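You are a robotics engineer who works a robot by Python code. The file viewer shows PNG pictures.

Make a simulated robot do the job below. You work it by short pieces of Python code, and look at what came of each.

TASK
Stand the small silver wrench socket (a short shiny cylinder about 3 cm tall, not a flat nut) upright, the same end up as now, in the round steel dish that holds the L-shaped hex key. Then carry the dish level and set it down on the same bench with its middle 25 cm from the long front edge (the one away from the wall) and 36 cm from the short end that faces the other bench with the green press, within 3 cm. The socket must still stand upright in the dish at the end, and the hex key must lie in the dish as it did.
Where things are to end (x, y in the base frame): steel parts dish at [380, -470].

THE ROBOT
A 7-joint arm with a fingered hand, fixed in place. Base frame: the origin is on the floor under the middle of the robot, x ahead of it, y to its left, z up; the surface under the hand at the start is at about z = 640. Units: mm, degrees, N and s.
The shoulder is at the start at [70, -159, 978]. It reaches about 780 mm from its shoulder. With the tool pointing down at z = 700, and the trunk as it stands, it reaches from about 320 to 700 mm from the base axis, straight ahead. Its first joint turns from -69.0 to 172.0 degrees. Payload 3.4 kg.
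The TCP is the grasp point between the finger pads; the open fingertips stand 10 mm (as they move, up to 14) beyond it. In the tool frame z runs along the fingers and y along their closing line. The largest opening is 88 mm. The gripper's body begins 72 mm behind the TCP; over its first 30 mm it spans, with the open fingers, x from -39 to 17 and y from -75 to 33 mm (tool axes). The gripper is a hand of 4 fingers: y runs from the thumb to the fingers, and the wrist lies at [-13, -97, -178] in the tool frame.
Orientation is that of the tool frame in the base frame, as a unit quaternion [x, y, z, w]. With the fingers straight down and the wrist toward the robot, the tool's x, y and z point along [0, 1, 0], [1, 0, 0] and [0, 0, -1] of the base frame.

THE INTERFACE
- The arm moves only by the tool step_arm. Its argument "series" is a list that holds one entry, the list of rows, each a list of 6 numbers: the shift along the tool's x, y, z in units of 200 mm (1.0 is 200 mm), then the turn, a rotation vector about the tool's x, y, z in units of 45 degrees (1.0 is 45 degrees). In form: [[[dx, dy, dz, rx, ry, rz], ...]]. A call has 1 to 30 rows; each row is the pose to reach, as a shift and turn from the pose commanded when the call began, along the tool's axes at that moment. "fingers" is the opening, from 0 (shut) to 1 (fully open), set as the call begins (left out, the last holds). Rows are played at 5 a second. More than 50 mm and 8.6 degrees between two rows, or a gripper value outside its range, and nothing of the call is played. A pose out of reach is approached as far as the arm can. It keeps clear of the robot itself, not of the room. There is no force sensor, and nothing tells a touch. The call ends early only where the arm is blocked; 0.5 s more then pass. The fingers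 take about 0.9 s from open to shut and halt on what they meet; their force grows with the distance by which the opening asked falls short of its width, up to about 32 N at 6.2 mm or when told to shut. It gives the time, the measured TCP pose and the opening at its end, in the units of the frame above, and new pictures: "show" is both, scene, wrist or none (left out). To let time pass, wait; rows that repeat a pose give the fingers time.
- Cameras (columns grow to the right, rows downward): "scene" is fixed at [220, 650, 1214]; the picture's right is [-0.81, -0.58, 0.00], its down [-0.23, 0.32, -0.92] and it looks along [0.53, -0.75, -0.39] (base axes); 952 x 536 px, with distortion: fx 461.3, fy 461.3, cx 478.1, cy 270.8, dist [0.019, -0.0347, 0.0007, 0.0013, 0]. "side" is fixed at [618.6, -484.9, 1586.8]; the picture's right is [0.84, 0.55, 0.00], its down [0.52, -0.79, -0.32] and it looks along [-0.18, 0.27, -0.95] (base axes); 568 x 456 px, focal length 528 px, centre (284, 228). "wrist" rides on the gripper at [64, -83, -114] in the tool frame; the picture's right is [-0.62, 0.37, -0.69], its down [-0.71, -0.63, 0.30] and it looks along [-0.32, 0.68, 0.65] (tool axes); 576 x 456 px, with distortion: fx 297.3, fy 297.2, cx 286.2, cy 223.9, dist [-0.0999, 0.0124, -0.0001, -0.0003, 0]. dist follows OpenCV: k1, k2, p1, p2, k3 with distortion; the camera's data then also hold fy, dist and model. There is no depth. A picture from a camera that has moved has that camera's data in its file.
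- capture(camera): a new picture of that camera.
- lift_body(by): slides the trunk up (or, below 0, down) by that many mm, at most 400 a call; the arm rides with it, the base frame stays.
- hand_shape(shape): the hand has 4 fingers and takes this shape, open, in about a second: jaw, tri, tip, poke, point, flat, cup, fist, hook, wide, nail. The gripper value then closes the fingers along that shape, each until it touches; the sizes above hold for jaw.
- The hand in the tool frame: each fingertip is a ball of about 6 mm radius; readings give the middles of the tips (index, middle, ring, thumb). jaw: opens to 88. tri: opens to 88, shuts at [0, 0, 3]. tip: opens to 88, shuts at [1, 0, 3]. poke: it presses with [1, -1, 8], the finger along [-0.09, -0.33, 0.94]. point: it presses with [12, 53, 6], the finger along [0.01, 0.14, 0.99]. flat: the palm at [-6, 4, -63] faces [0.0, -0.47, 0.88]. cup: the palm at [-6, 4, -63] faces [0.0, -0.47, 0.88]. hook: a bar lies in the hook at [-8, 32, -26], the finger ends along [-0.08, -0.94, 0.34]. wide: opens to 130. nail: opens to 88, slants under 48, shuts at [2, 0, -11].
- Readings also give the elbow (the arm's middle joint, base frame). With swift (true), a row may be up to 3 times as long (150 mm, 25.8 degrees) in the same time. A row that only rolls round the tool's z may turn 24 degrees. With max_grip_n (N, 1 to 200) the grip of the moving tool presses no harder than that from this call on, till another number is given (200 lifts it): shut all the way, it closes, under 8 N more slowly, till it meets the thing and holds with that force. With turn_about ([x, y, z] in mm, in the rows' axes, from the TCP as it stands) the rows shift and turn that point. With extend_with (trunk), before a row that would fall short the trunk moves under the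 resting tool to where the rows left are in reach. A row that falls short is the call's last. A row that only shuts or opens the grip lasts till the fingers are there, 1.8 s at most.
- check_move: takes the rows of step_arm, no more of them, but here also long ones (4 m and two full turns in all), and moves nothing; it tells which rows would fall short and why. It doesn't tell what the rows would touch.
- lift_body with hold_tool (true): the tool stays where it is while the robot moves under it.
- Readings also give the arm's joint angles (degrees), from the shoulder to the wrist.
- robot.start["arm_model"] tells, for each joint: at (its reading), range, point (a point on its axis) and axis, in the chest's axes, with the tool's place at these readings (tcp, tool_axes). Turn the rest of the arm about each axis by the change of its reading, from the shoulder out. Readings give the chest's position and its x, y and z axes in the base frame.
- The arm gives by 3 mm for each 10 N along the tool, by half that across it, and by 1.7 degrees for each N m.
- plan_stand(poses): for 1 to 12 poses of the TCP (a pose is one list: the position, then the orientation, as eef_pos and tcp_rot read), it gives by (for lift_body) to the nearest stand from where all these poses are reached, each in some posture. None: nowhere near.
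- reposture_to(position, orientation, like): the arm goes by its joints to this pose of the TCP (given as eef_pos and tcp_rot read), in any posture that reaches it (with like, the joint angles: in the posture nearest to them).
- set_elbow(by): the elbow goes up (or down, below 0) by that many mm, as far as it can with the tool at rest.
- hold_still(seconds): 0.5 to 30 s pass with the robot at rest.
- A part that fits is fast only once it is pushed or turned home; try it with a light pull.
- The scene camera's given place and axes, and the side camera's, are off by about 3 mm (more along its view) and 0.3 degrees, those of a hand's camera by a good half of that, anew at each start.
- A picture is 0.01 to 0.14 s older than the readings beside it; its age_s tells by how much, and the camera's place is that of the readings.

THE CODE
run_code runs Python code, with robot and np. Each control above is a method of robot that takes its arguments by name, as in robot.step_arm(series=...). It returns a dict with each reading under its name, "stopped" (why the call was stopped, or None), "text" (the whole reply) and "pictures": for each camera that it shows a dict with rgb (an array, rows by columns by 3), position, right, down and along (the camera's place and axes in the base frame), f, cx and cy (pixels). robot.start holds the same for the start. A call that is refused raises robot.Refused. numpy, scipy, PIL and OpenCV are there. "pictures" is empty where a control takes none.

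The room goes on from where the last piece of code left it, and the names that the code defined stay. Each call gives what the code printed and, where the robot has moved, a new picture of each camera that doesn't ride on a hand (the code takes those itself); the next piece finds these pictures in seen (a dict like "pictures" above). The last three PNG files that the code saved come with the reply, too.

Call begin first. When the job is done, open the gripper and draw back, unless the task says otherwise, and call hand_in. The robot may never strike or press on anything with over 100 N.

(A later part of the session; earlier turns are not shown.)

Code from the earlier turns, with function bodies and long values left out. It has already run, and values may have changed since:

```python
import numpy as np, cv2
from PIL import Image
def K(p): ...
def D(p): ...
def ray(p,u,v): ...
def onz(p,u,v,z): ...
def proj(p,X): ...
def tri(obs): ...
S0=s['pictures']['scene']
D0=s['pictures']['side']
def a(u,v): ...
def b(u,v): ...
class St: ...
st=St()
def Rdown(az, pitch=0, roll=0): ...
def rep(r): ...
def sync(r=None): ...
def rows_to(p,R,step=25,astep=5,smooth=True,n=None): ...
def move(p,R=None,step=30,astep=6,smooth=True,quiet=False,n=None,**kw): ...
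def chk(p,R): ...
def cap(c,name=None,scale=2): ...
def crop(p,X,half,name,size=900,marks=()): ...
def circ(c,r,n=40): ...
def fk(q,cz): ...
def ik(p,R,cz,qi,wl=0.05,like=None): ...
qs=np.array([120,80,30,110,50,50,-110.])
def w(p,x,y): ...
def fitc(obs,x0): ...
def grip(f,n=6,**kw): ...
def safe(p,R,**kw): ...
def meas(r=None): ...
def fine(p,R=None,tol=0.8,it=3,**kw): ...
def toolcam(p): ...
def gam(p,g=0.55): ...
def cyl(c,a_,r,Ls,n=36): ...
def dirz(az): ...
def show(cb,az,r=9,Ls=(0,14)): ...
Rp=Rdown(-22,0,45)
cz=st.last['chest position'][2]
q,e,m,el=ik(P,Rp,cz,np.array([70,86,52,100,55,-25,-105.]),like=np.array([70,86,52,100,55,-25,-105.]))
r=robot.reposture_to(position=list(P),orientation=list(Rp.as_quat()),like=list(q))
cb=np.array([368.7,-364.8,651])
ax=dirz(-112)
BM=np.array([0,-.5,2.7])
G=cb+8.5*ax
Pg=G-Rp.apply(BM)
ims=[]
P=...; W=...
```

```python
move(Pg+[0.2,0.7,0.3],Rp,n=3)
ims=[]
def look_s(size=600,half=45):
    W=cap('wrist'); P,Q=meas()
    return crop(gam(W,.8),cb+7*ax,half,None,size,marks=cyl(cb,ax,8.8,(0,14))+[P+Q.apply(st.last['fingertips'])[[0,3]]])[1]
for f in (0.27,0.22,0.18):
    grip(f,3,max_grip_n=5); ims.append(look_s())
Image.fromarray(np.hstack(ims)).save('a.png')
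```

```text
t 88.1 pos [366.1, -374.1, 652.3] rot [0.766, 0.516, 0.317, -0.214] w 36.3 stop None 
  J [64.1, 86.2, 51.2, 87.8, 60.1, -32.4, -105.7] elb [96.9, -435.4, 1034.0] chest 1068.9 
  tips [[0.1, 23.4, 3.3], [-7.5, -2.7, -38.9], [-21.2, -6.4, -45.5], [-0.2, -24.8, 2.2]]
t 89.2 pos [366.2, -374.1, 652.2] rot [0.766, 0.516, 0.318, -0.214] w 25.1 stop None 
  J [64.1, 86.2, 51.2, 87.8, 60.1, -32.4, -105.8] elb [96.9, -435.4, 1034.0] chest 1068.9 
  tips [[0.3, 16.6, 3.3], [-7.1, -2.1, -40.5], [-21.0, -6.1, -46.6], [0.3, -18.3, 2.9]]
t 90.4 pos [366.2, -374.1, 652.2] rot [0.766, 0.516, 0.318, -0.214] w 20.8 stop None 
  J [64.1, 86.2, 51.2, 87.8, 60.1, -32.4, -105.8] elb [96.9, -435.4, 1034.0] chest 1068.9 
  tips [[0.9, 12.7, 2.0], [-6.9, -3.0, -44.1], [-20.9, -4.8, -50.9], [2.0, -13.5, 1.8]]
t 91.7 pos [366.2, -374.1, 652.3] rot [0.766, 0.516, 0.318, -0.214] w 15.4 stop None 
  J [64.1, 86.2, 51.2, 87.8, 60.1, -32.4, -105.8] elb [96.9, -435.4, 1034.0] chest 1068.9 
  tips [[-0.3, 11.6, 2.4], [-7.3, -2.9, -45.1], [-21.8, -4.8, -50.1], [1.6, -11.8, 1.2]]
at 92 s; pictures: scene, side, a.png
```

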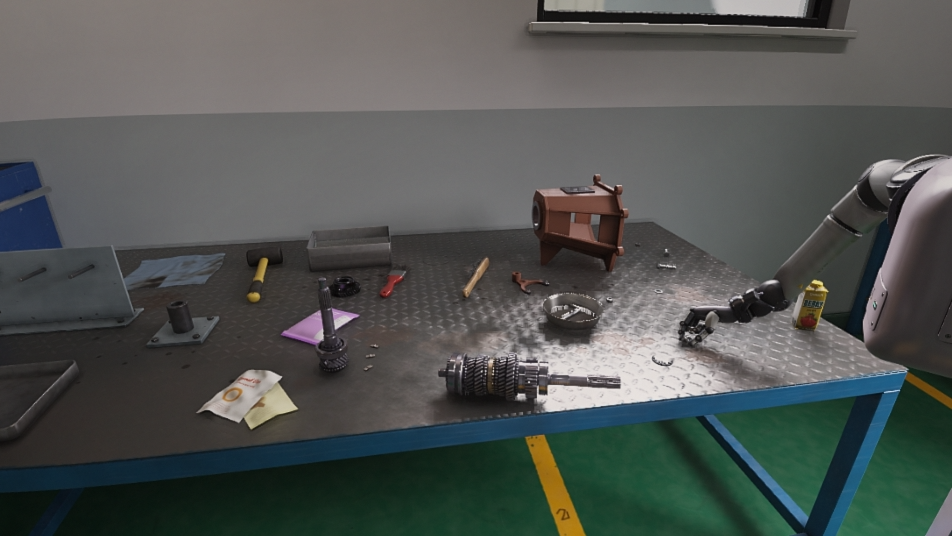

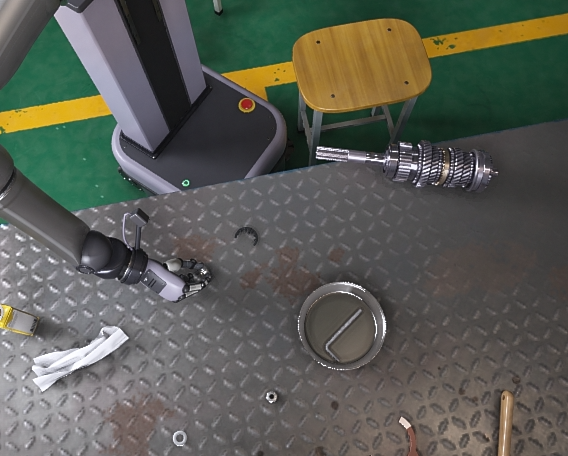

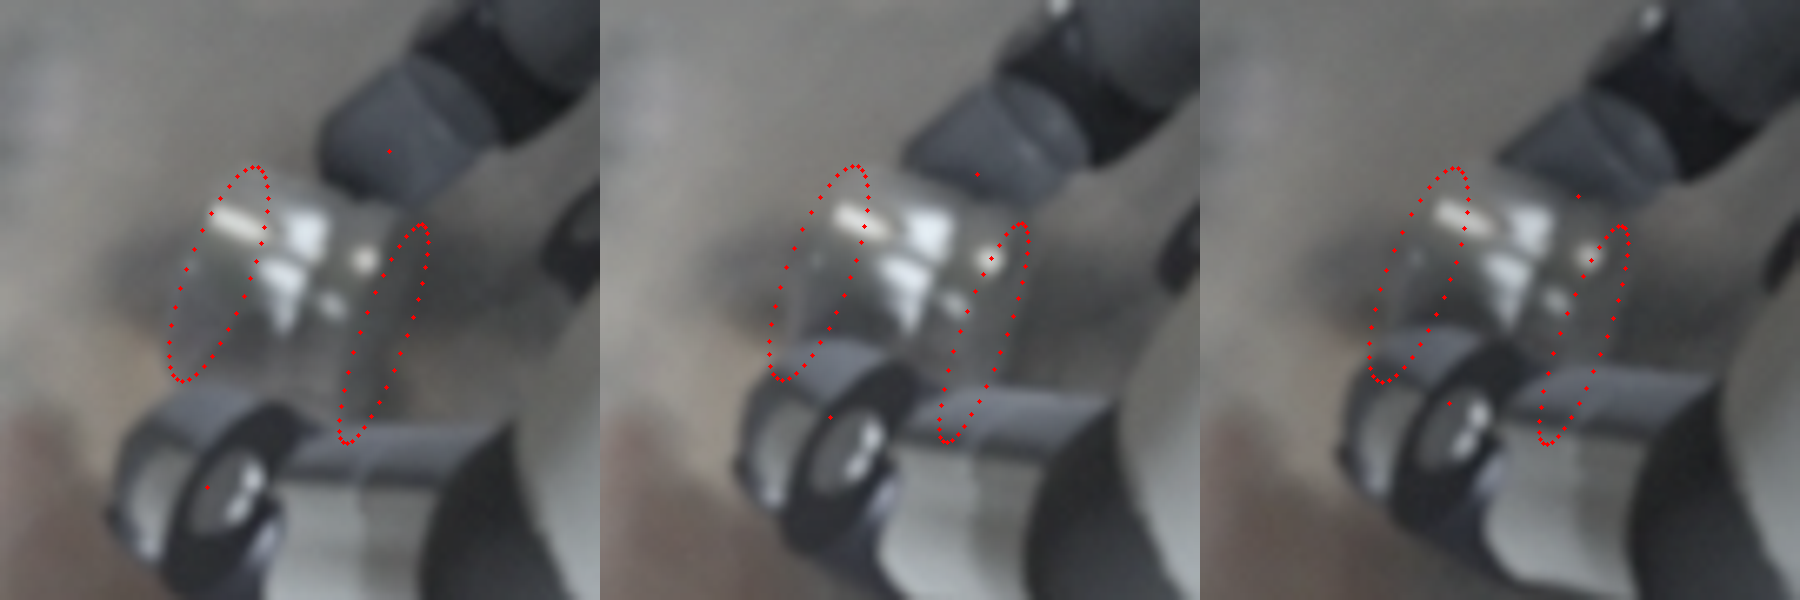

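```python
P,Q=meas()
cbT=Q.inv().apply(cb-P); axT=Q.inv().apply(ax); print(cbT,axT)
def look_t(size=600,half=45,g=.8):
    T=toolcam(cap('wrist'))
    return crop(gam(T,g),cbT+7*axT,half,None,size,marks=cyl(cbT,axT,8.8,(0,14))+[np.array(st.last['fingertips'])[[0,3]]])[1]
ims=[look_t()]
move(st.p+[0,0,6],step=2); ims.append(look_t())
move(st.p+[0,0,19],step=6); ims.append(look_t())
Image.fromarray(np.hstack(ims)).save('a.png')
S=cap('scene'); Dd=cap('side')
Image.fromarray(np.hstack([crop(gam(S,.8),st.p,25,None,750)[1],crop(gam(Dd,.7),st.p,25,None,750)[1]])).save('b.png')
```

```text
[ 5.8 -1.2  7.7] [-0.7  0.  -0.7]
t 93.3 pos [365.0, -374.3, 657.7] rot [0.766, 0.516, 0.318, -0.214] w 10.9 stop None 
  J [64.9, 87.6, 51.5, 89.0, 58.5, -31.4, -104.9] elb [93.1, -436.3, 1035.4] chest 1068.9 
  tips [[-0.4, 12.2, 4.0], [-7.0, -2.9, -42.6], [-20.3, -6.4, -48.0], [0.1, -12.0, 3.4]]
t 95.0 pos [363.7, -374.7, 678.2] rot [0.766, 0.516, 0.318, -0.214] w 14.6 stop None 
  J [67.4, 92.0, 53.3, 92.9, 52.0, -27.6, -100.5] elb [74.3, -441.7, 1047.7] chest 1068.9 
  tips [[1.0, 12.9, 2.9], [-6.7, -3.8, -39.7], [-20.8, -6.5, -47.2], [-0.3, -12.8, 3.5]]
at 95 s; pictures: scene, side, a.png, b.png
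```

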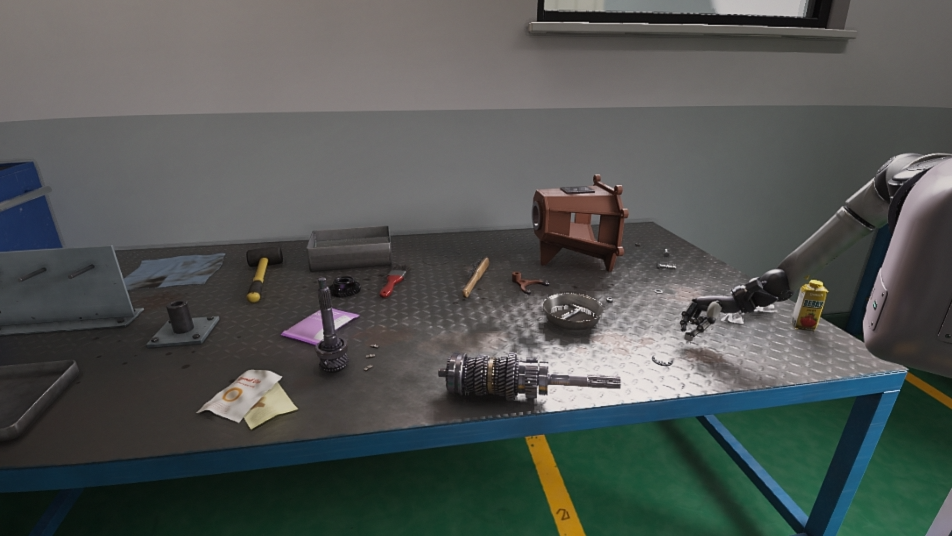

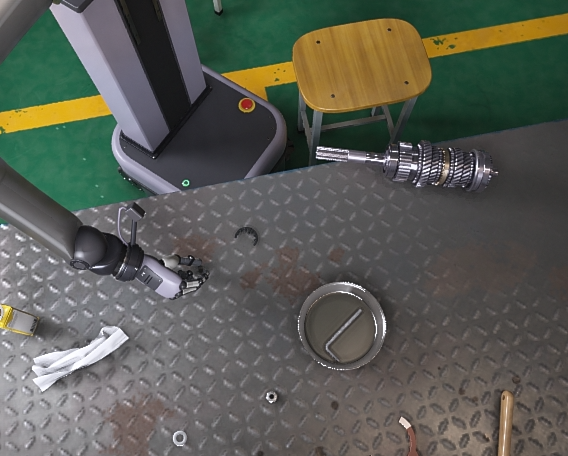

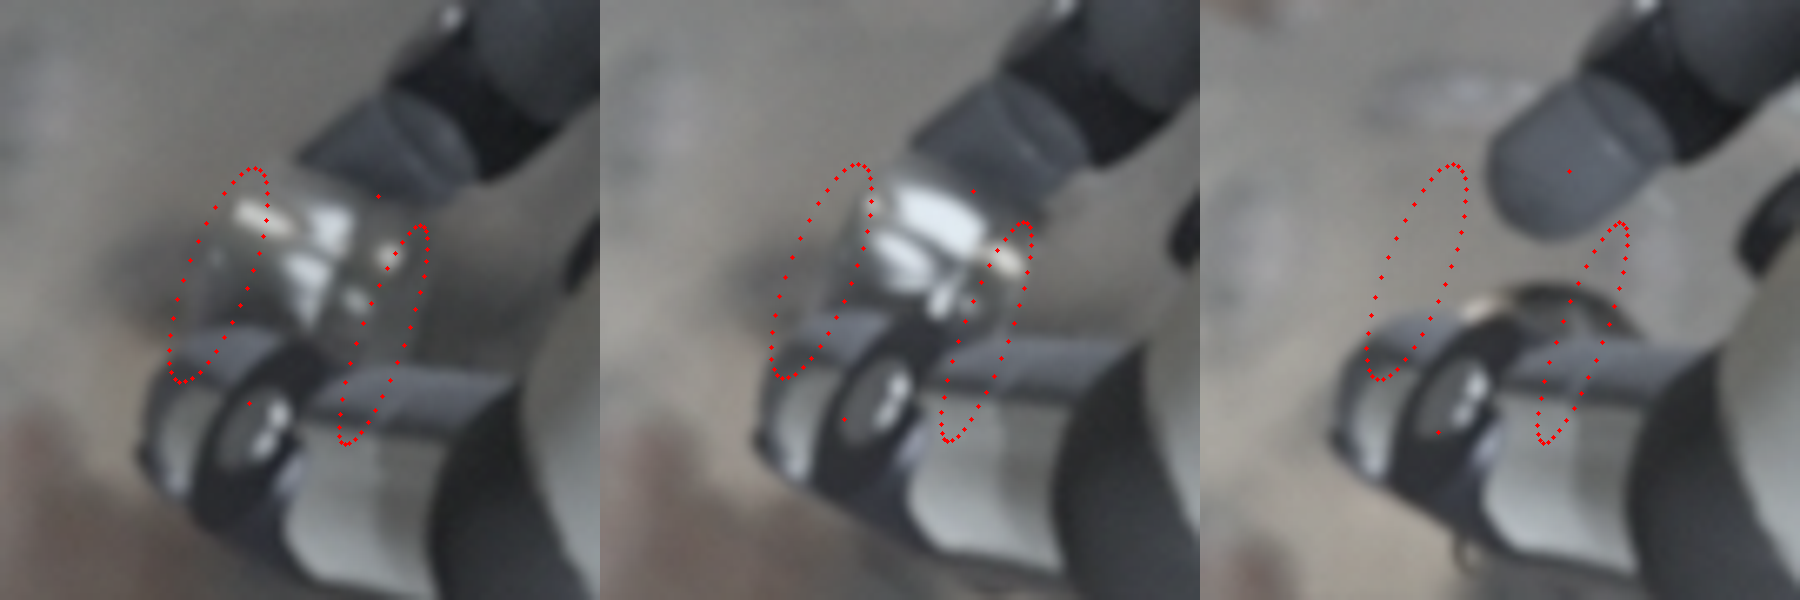

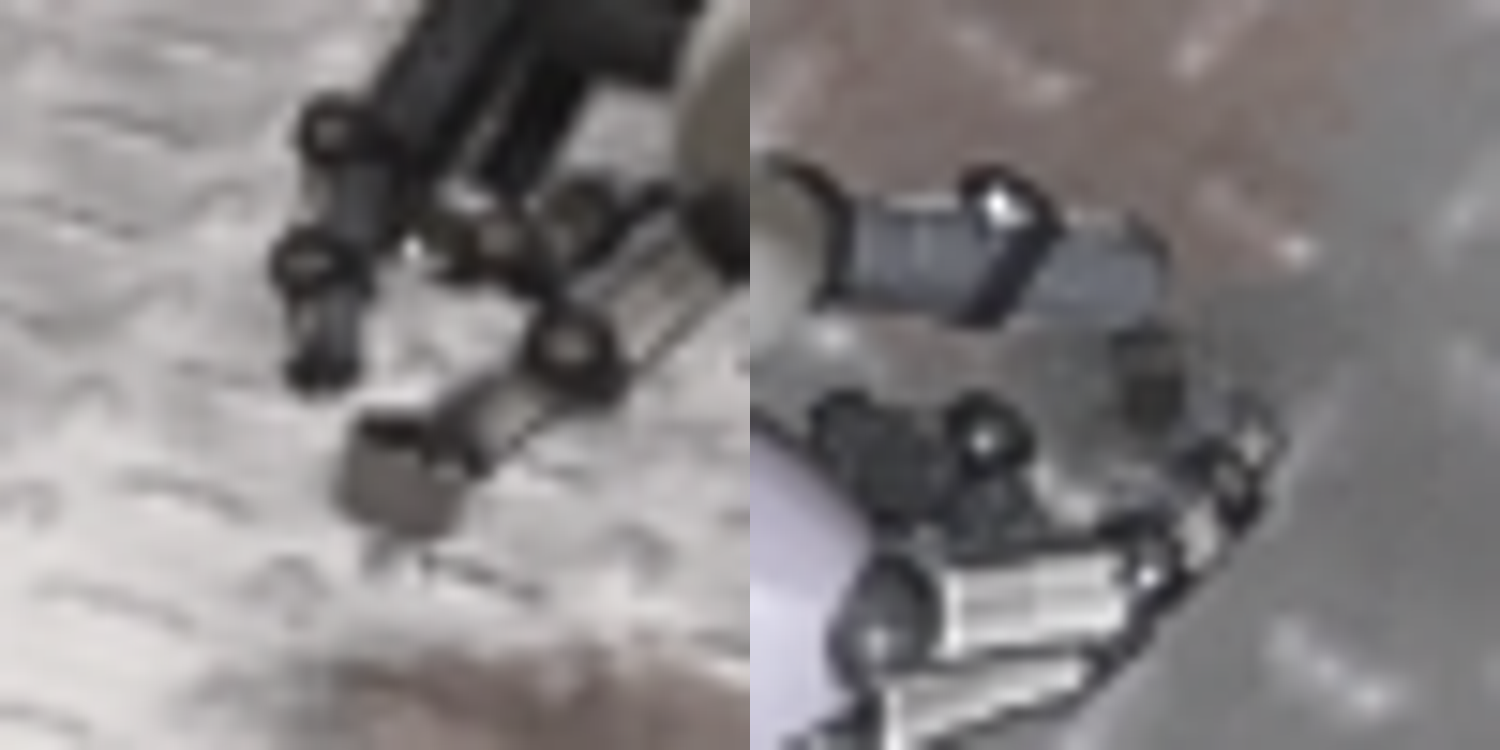

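```python
move(st.p+[0,0,25],step=8)
grip(.42,2)
SP=np.array([365,-377,655.])
V=[];ims=[]
for d in ([0,-35,0],[-35,-15,-5]):
    move(np.array([365,-375,703.])+d,quiet=True)
    W=cap('wrist'); f,im=crop(gam(W,.8),SP,36,None,720); V.append((W,f)); ims.append(im)
S=cap('scene'); Dd=cap('side')
fS,i1=crop(gam(S,.8),SP,15,None,720); fD,i2=crop(gam(Dd,.7),SP,15,None,720)
Image.fromarray(np.vstack([np.hstack(ims[:2]),np.hstack([i1,i2])])).save('a.png')
```

```text
t 96.5 pos [365.0, -373.7, 702.3] rot [0.766, 0.516, 0.318, -0.214] w 15.2 stop None 
  J [68.4, 97.1, 57.4, 97.3, 42.4, -23.6, -92.6] elb [53.5, -438.7, 1058.6] chest 1068.9 
  tips [[1.1, 14.7, 3.6], [-6.7, -3.8, -39.7], [-19.9, -5.7, -46.1], [0.4, -14.2, 2.9]]
t 97.7 pos [365.1, -373.3, 702.5] rot [0.766, 0.516, 0.318, -0.214] w 35.4 stop None 
  J [68.4, 97.2, 57.4, 97.4, 42.3, -23.5, -92.5] elb [53.5, -438.7, 1058.6] chest 1068.9 
  tips [[0.9, 23.5, 4.5], [-6.7, -3.8, -39.7], [-19.9, -5.7, -46.1], [0.3, -25.7, 3.2]]
at 100 s; pictures: scene, side, a.png
```

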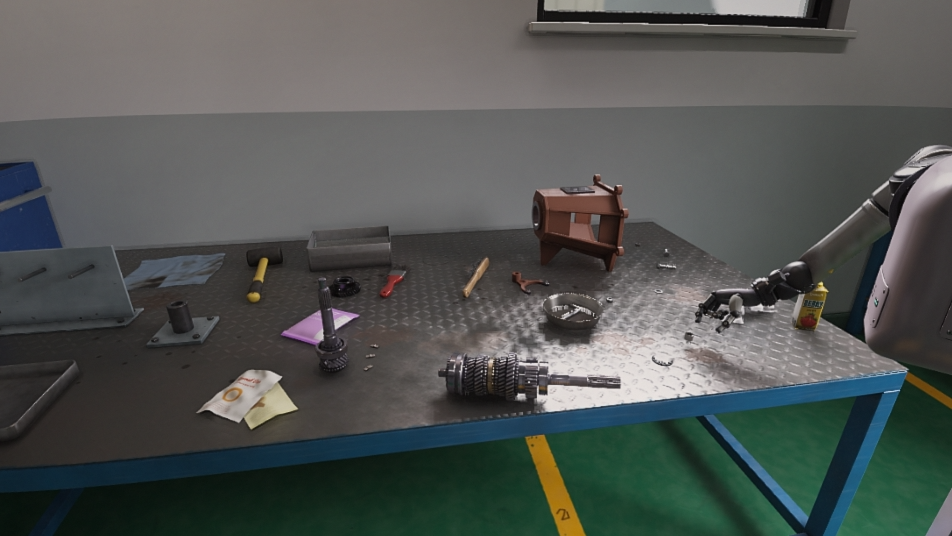

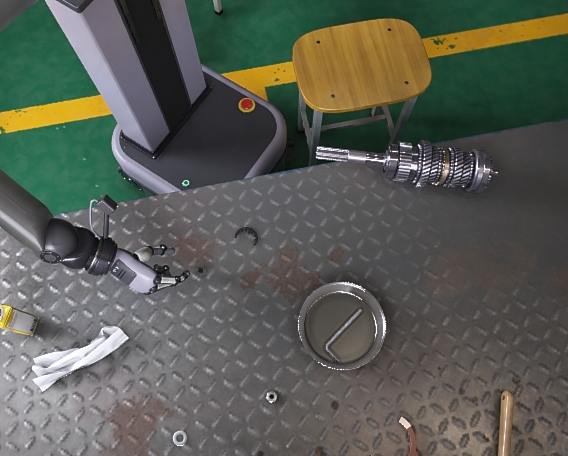

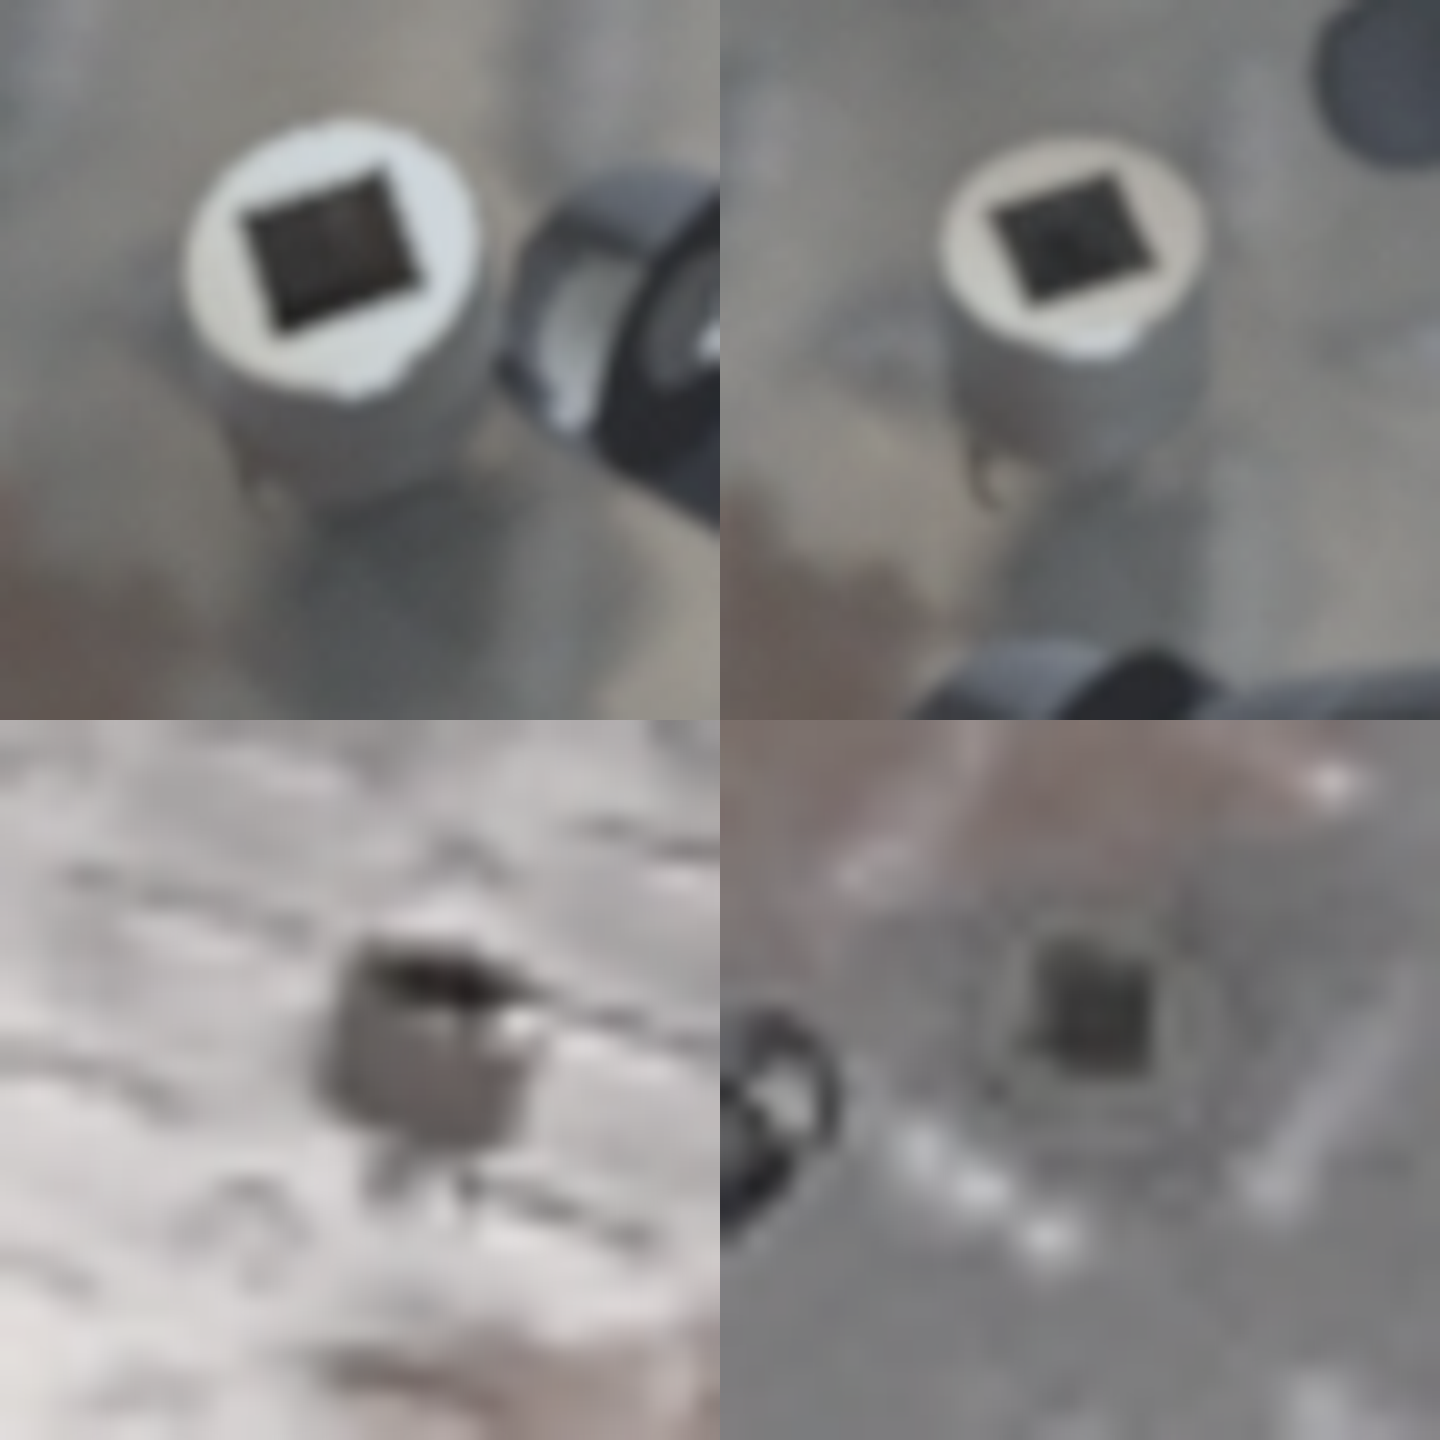

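```python
g0,g1=[v[1] for v in V]
ct,res=tri([g0(332,252),g1(352,238),fS(445,268),fD(372,292)]); print(ct,res)
print(tri([g0(332,252),g1(352,238)]))
for k,(p0,p1) in enumerate((((238,213),(264,207)),((387,163),(393,170)),((427,285),(441,268)),((278,340),(311,307)))):
    print(tri([g0(*p0),g1(*p1)]))
ims=[crop(gam(W,.8),SP,36,None,720,marks=cyl(ct,[0,0,-1],9,(0,14,28)))[1] for W,_ in V]+[crop(gam(c,.8),SP,15,None,720,marks=cyl(ct,[0,0,-1],9,(0,14,28)))[1] for c in (S,Dd)]
Image.fromarray(np.vstack([np.hstack(ims[:2]),np.hstack(ims[2:])])).save('a.png')
```

```text
[ 364.1 -375.4  668.4] [np.float64(1.7), np.float64(1.4), np.float64(3.5), np.float64(2.7)]
(array([ 366. , -376.3,  667.5]), [np.float64(0.0), np.float64(0.0)])
(array([ 368.4, -370.2,  667.6]), [np.float64(0.0), np.float64(0.0)])
(array([ 372.6, -378.5,  666.8]), [np.float64(0.0), np.float64(0.0)])
(array([ 364.4, -382.2,  666.7]), [np.float64(0.1), np.float64(0.1)])
(array([ 360. , -374.1,  667.6]), [np.float64(0.0), np.float64(0.0)])
at 100 s; pictures: a.png
```

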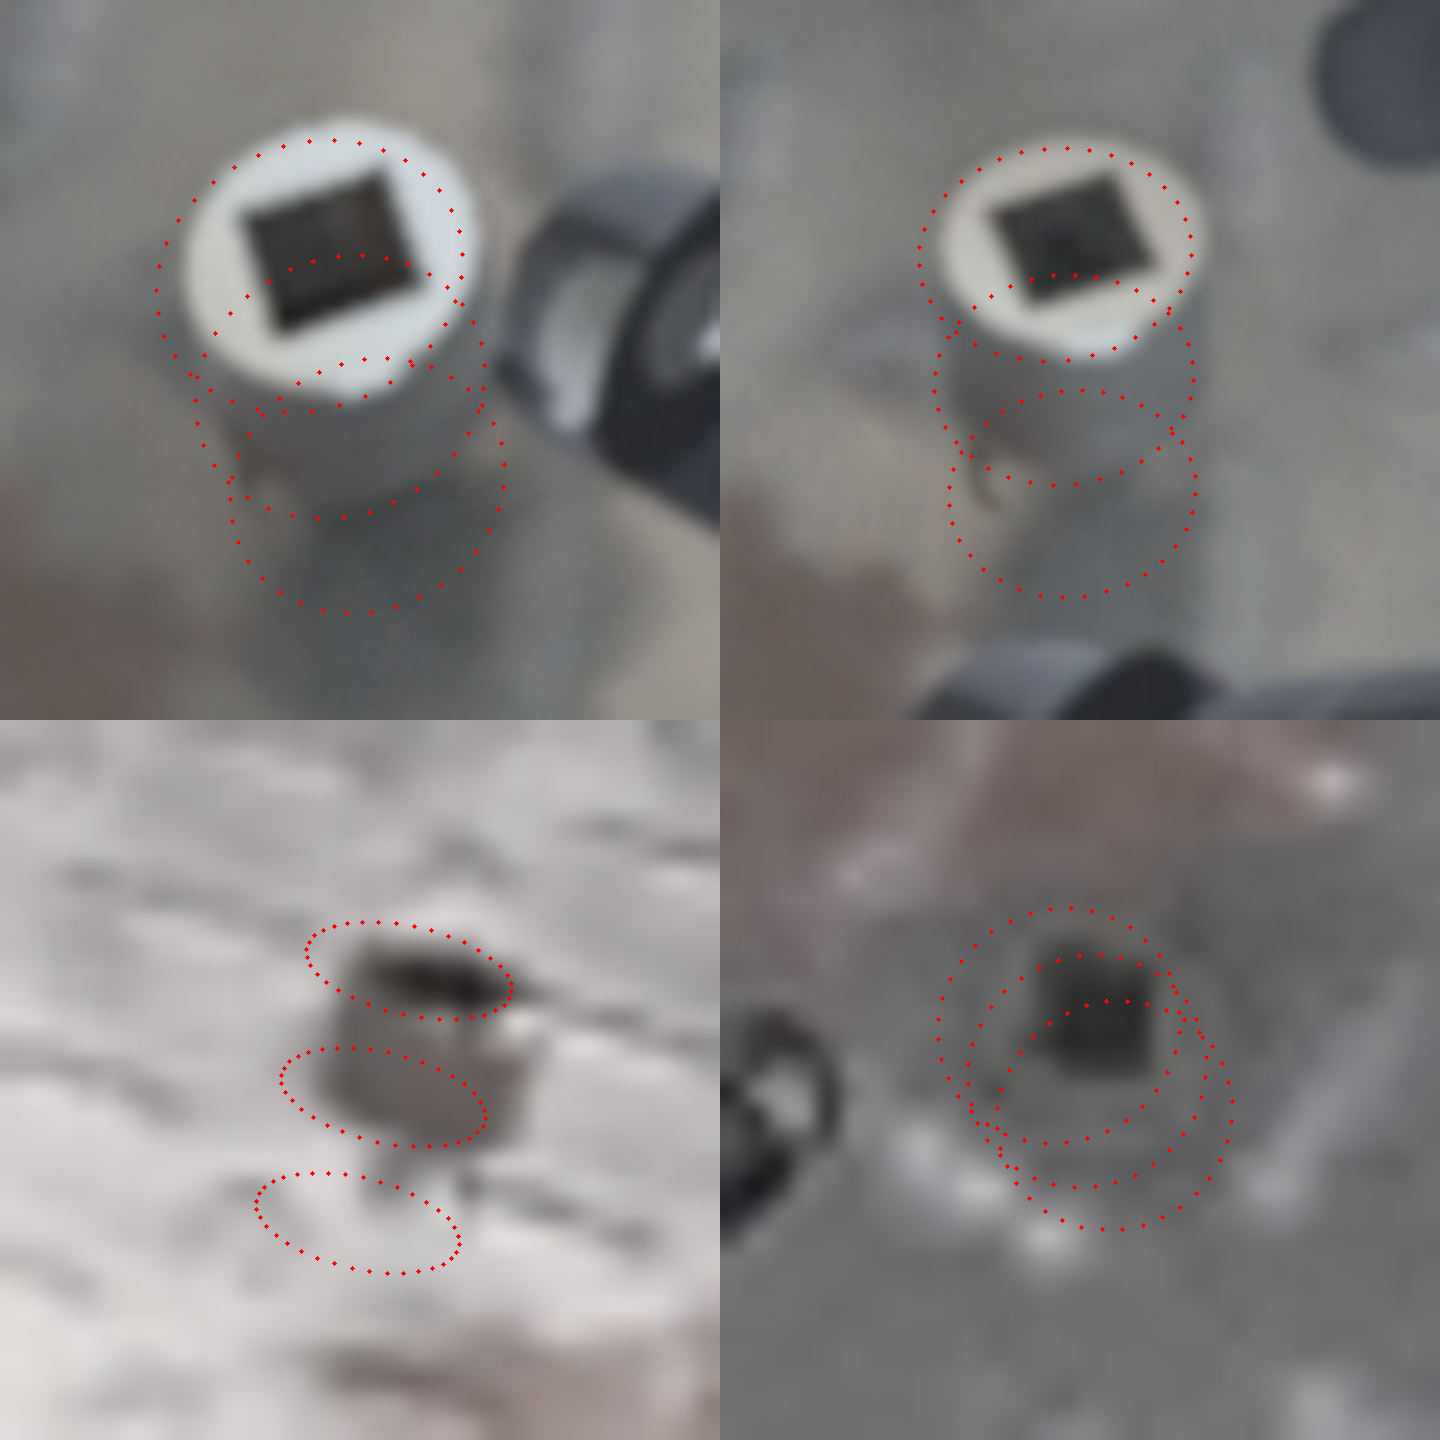

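```python
ct=np.array([366.1,-376.3,667.6]); dn=np.array([0,0,-1.])
G=ct+13*dn; Pg=G-Rp.apply(BM)
move([Pg[0],Pg[1],700],Rp,quiet=True)
ims=[]
def look_w(c,a_,size=600,half=45,Ls=(0,14,27)):
    W=cap('wrist'); P,Q=meas()
    f,im=crop(gam(W,.8),c+13*np.array(a_),half,None,size,marks=cyl(c,a_,8.7,Ls)+[P+Q.apply(st.last['fingertips'])[[0,3]]])
    look_w.f=f; return im
for dz in (18,0):
    move(Pg+[0,0,dz],Rp,step=8); ims.append(look_w(ct,dn,800,50))
Image.fromarray(np.hstack(ims)).save('a.png'); print(Pg)
```

```text
t 102.7 pos [365.8, -379.2, 674.9] rot [0.766, 0.516, 0.318, -0.214] w 35.4 stop None 
  J [69.4, 90.5, 50.0, 90.8, 53.1, -29.2, -100.7] elb [84.6, -437.7, 1051.4] chest 1071.7 
  tips [[0.9, 23.5, 4.5], [-6.7, -3.8, -39.7], [-19.9, -5.7, -46.1], [0.3, -25.7, 3.2]]
t 104.1 pos [365.9, -377.7, 656.7] rot [0.766, 0.516, 0.317, -0.214] w 35.4 stop None 
  J [67.7, 87.0, 48.4, 87.9, 58.3, -32.0, -104.0] elb [96.3, -434.5, 1039.0] chest 1067.7 
  tips [[0.9, 23.5, 4.5], [-6.7, -3.8, -39.7], [-19.9, -5.7, -46.1], [0.3, -25.7, 3.2]]
[ 365.8 -378.3  656.5]
at 104 s; pictures: scene, side, a.png
```

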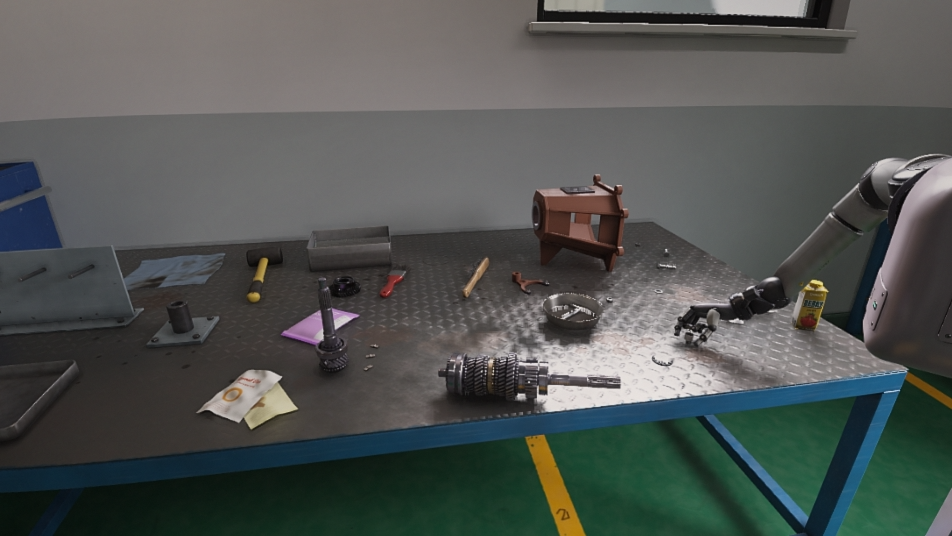

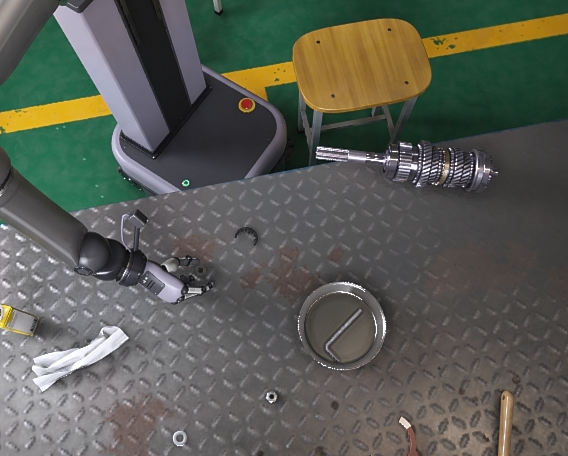

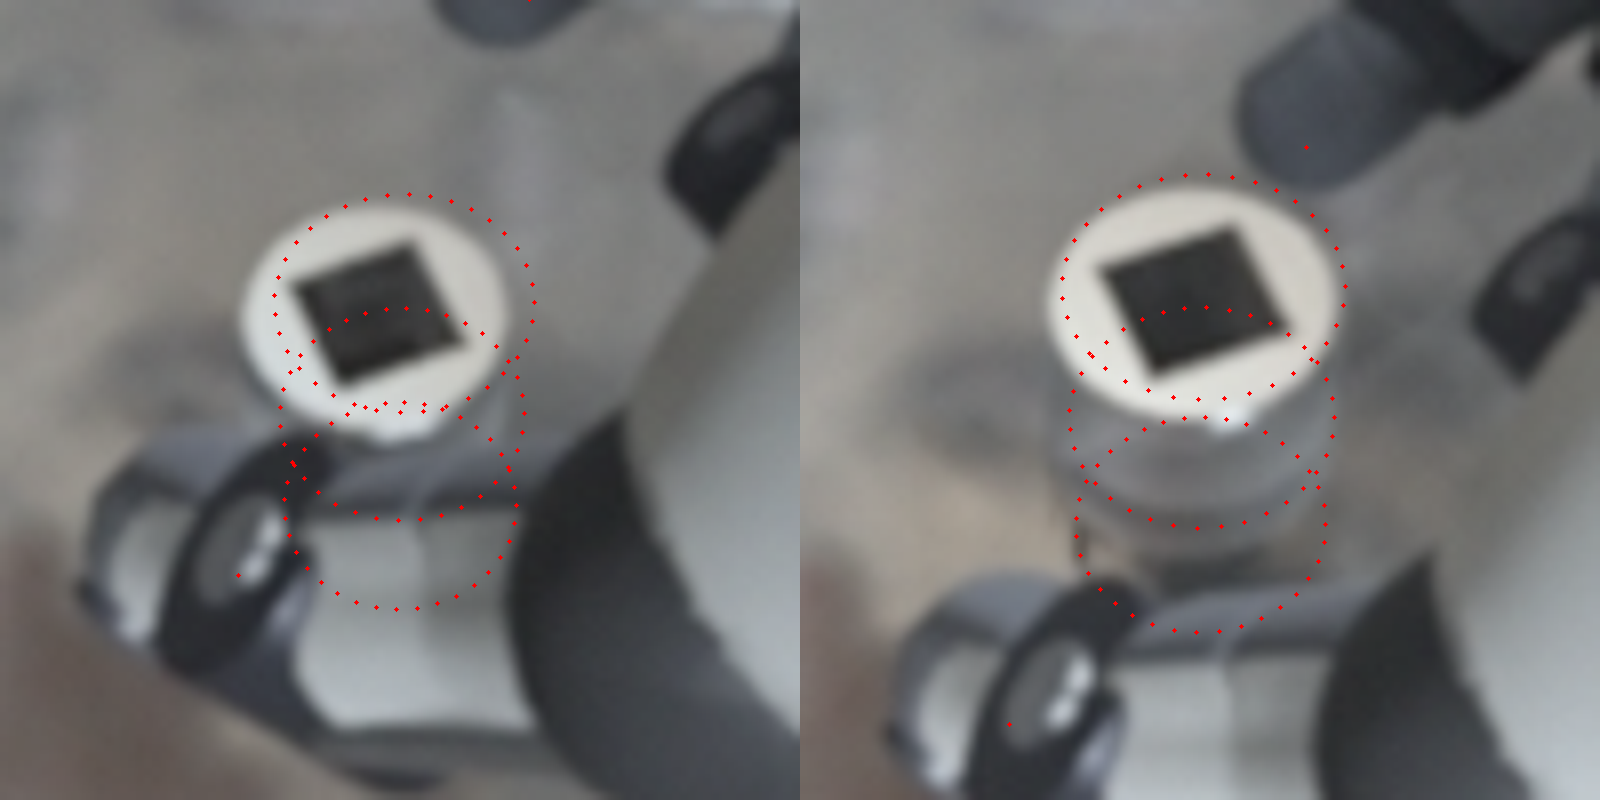

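```python
P,Q=meas()
c=onz(*look_w.f(1192-800,302),667.6); bm=P+Q.apply(BM); d=c-bm; print(c,bm,d)
d[2]=0
move(st.p+d,Rp,n=3)
ct=c.copy()
ims=[]
def rd(r): 
    t=np.array(r['fingertips']); print('t',r['time'],'w',r['gripper_width'],'idx',t[0],'th',t[3],'gap %.1f'%(t[0,1]-t[3,1]-12),'curl',t[1,2],t[2,2],'pos',r['eef_pos']); st.last=r
def gr(f,n=3,**kw):
    r=robot.step_arm(series=[[[0.]*6]*n],fingers=f,**kw); rd(r); return r
for f in (0.28,0.24,0.20):
    gr(f,3,max_grip_n=3); rd(robot.hold_still(seconds=1)); rd(robot.hold_still(seconds=0.5)); ims.append(look_w(ct,dn))
Image.fromarray(np.hstack(ims)).save('a.png')
```

```text
[ 364.6 -375.6  667.6] [ 366.2 -375.7  654.8] [-1.6  0.1 12.8]
t 105.2 pos [364.2, -378.0, 658.1] rot [0.766, 0.516, 0.318, -0.214] w 35.4 stop None 
  J [67.6, 87.0, 48.3, 88.0, 58.5, -32.2, -104.3] elb [96.3, -434.5, 1039.0] chest 1067.6 
  tips [[0.9, 23.5, 4.5], [-6.7, -3.8, -39.7], [-19.9, -5.7, -46.1], [0.3, -25.7, 3.2]]
t 106.4 w 22.9 idx [ 0.4 19.2  4.5] th [  0.8 -19.3   1.4] gap 26.5 curl -39.7 -47.3 pos [364.1, -378.0, 658.0]
t 107.4 w 26.5 idx [ 0.4 17.5  2.5] th [  0.8 -19.3   1.4] gap 24.8 curl -39.7 -47.3 pos [364.1, -378.0, 658.0]
t 107.9 w 26.5 idx [ 0.4 17.5  2.5] th [  0.8 -19.3   1.4] gap 24.8 curl -39.7 -47.3 pos [364.1, -378.0, 658.0]
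t 109.1 w 23.6 idx [ 0.2 15.9  3.1] th [ -0.7 -17.1   1.3] gap 21.0 curl -43.8 -51.4 pos [364.1, -378.0, 658.0]
t 110.1 w 23.1 idx [ 0.6 15.4  2.6] th [ -0.7 -17.1   1.3] gap 20.5 curl -43.8 -51.4 pos [364.1, -378.0, 658.0]
t 110.6 w 23.1 idx [ 0.6 15.4  2.6] th [ -0.7 -17.1   1.3] gap 20.5 curl -43.8 -51.4 pos [364.1, -378.0, 658.0]
t 111.4 w 23.1 idx [ 0.6 15.4  2.6] th [ -0.7 -17.1   1.3] gap 20.5 curl -43.8 -51.4 pos [364.1, -378.0, 658.0]
t 112.4 w 23.1 idx [ 0.6 15.4  2.6] th [ -0.7 -17.1   1.3] gap 20.5 curl -43.8 -51.4 pos [364.1, -378.0, 658.0]
t 112.9 w 22.5 idx [-0.4 16.   2.9] th [  1.6 -17.    2.1] gap 21.0 curl -43.8 -51.4 pos [364.1, -378.0, 658.0]
at 113 s; pictures: scene, side, a.png
```

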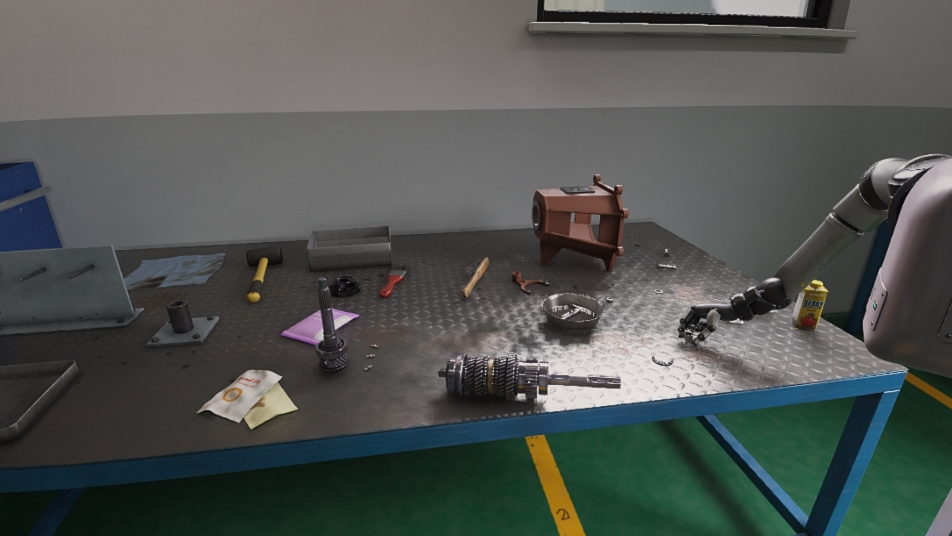

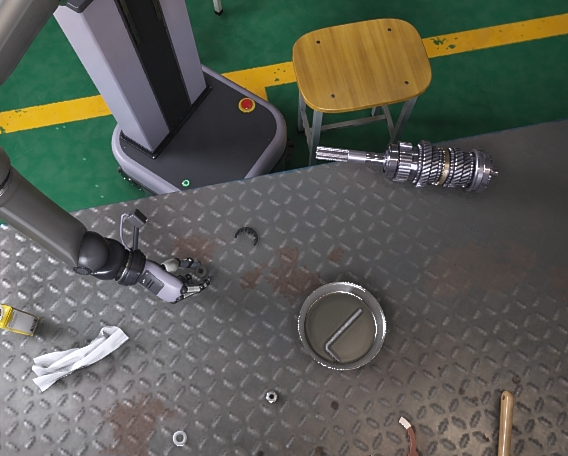

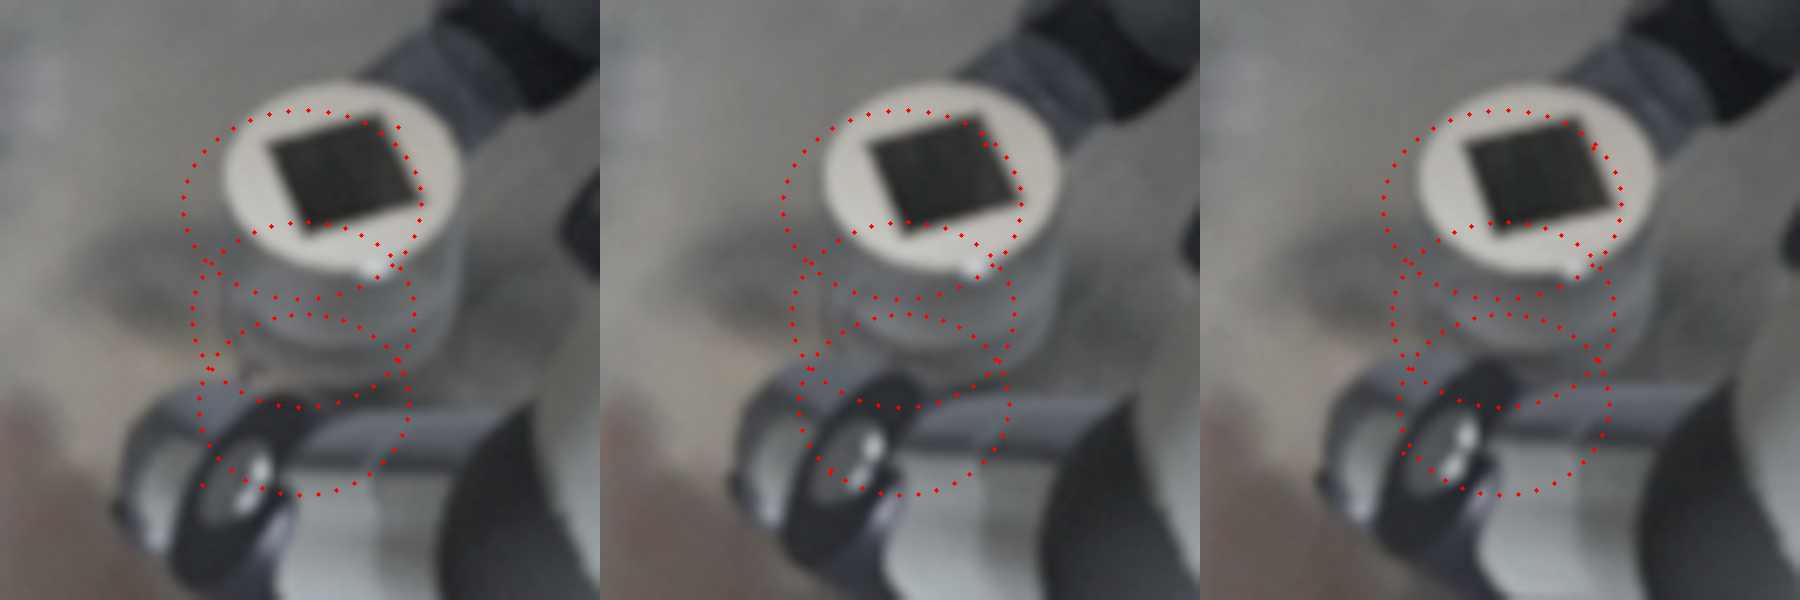

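```python
P,Q=meas()
c=onz(*look_w.f(1537-1200,178),667.6); Rh=Rdown(-22)
print('top',c,'tips rel axis (xh,yh,z)',[Rh.inv().apply(P+Q.apply(st.last['fingertips'][i])-c) for i in (0,3)])
ct=c.copy(); ims=[]
for F in (3,4.5,6):
    gr(0,5,max_grip_n=F); rd(robot.hold_still(seconds=1.5)); ims.append(look_w(ct,dn))
Image.fromarray(np.hstack(ims)).save('a.png')
```

```text
top [ 366.8 -378.   667.6] tips rel axis (xh,yh,z) [array([ 0.8, 13.5, 11.9]), array([  1.6, -19.5,  10. ])]
t 114.1 w 22.5 idx [-0.4 16.   2.9] th [  1.6 -17.    2.1] gap 21.0 curl -43.8 -51.4 pos [364.1, -378.0, 658.0]
t 115.6 w 22.7 idx [-0.4 16.   2.9] th [  0.4 -17.3   1.5] gap 21.3 curl -43.8 -51.4 pos [364.1, -378.0, 658.1]
t 116.7 w 20.4 idx [ 0.3 15.2  3.6] th [  0.3 -16.6   2. ] gap 19.8 curl -46.0 -53.6 pos [364.1, -378.1, 658.2]
t 118.2 w 20.4 idx [ 0.3 15.2  3.6] th [  0.3 -16.6   2. ] gap 19.8 curl -46.0 -53.6 pos [364.1, -378.1, 658.2]
t 119.3 w 20.5 idx [ 0.3 15.2  3.6] th [  0.3 -16.6   2. ] gap 19.8 curl -48.3 -55.2 pos [364.1, -378.0, 658.3]
t 120.8 w 20.5 idx [ 0.3 15.2  3.6] th [  0.3 -16.6   2. ] gap 19.8 curl -48.3 -55.2 pos [364.1, -378.0, 658.3]
at 121 s; pictures: scene, side, a.png
```

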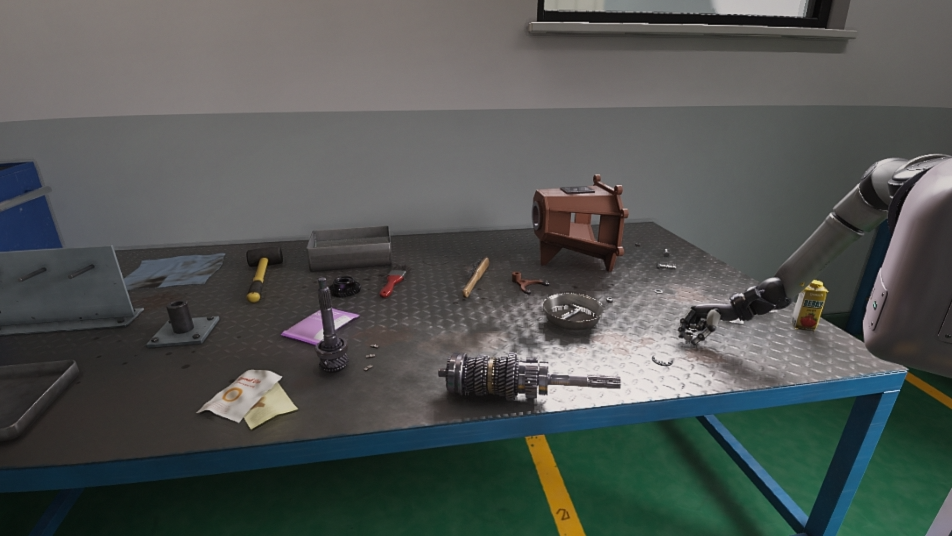

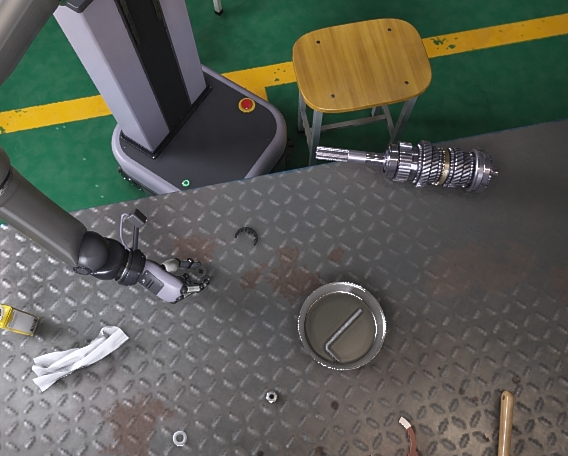

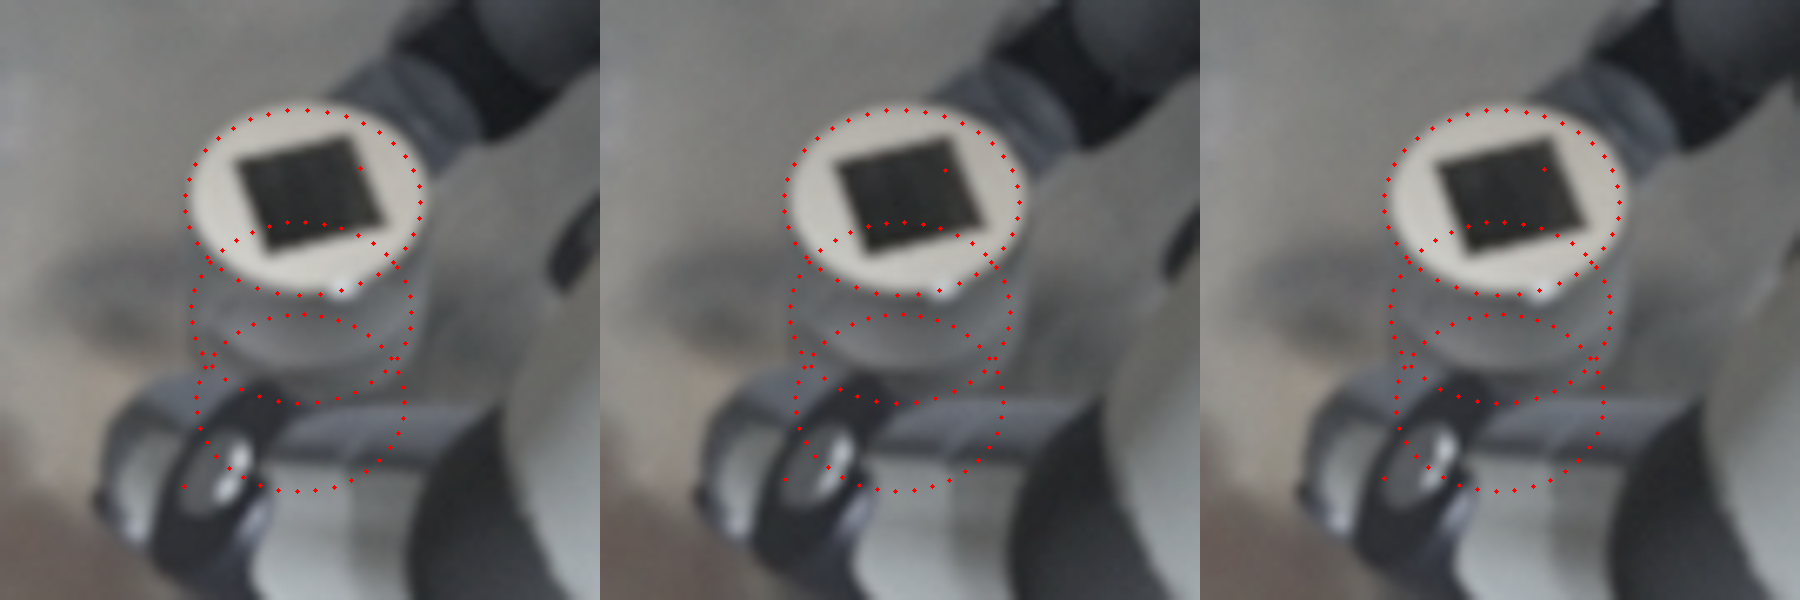

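```python
P,Q=meas()
cT=Q.inv().apply(ct-P); aT=Q.inv().apply(dn); print(cT,aT)
def look_t(size=600,half=45,g=.8):
    T=toolcam(cap('wrist'))
    f,im=crop(gam(T,g),cT+13*aT,half,None,size,marks=cyl(cT,aT,8.7,(0,14))+[np.array(st.last['fingertips'])[[0,3]]]); look_t.f=f
    return im
ims=[look_t()]
rd(move(st.p+[0,0,4],step=1.5,quiet=True)); ims.append(look_t())
rd(move(st.p+[0,0,5],step=2,quiet=True)); ims.append(look_t())
Image.fromarray(np.hstack(ims)).save('a.png')
```

```text
[ 7.3  2.5 -5.9] [-0.7 -0.   0.7]
t 122.4 w 14.9 idx [ 0.6 12.1  3.4] th [  0.8 -12.1   1.5] gap 12.2 curl -45.5 -51.9 pos [364.1, -377.8, 660.5]
t 123.7 w 12.0 idx [ 1.2 11.2  3.2] th [  1.3 -10.5   1.6] gap 9.7 curl -46.1 -52.5 pos [362.8, -378.4, 665.7]
at 124 s; pictures: scene, side, a.png
```

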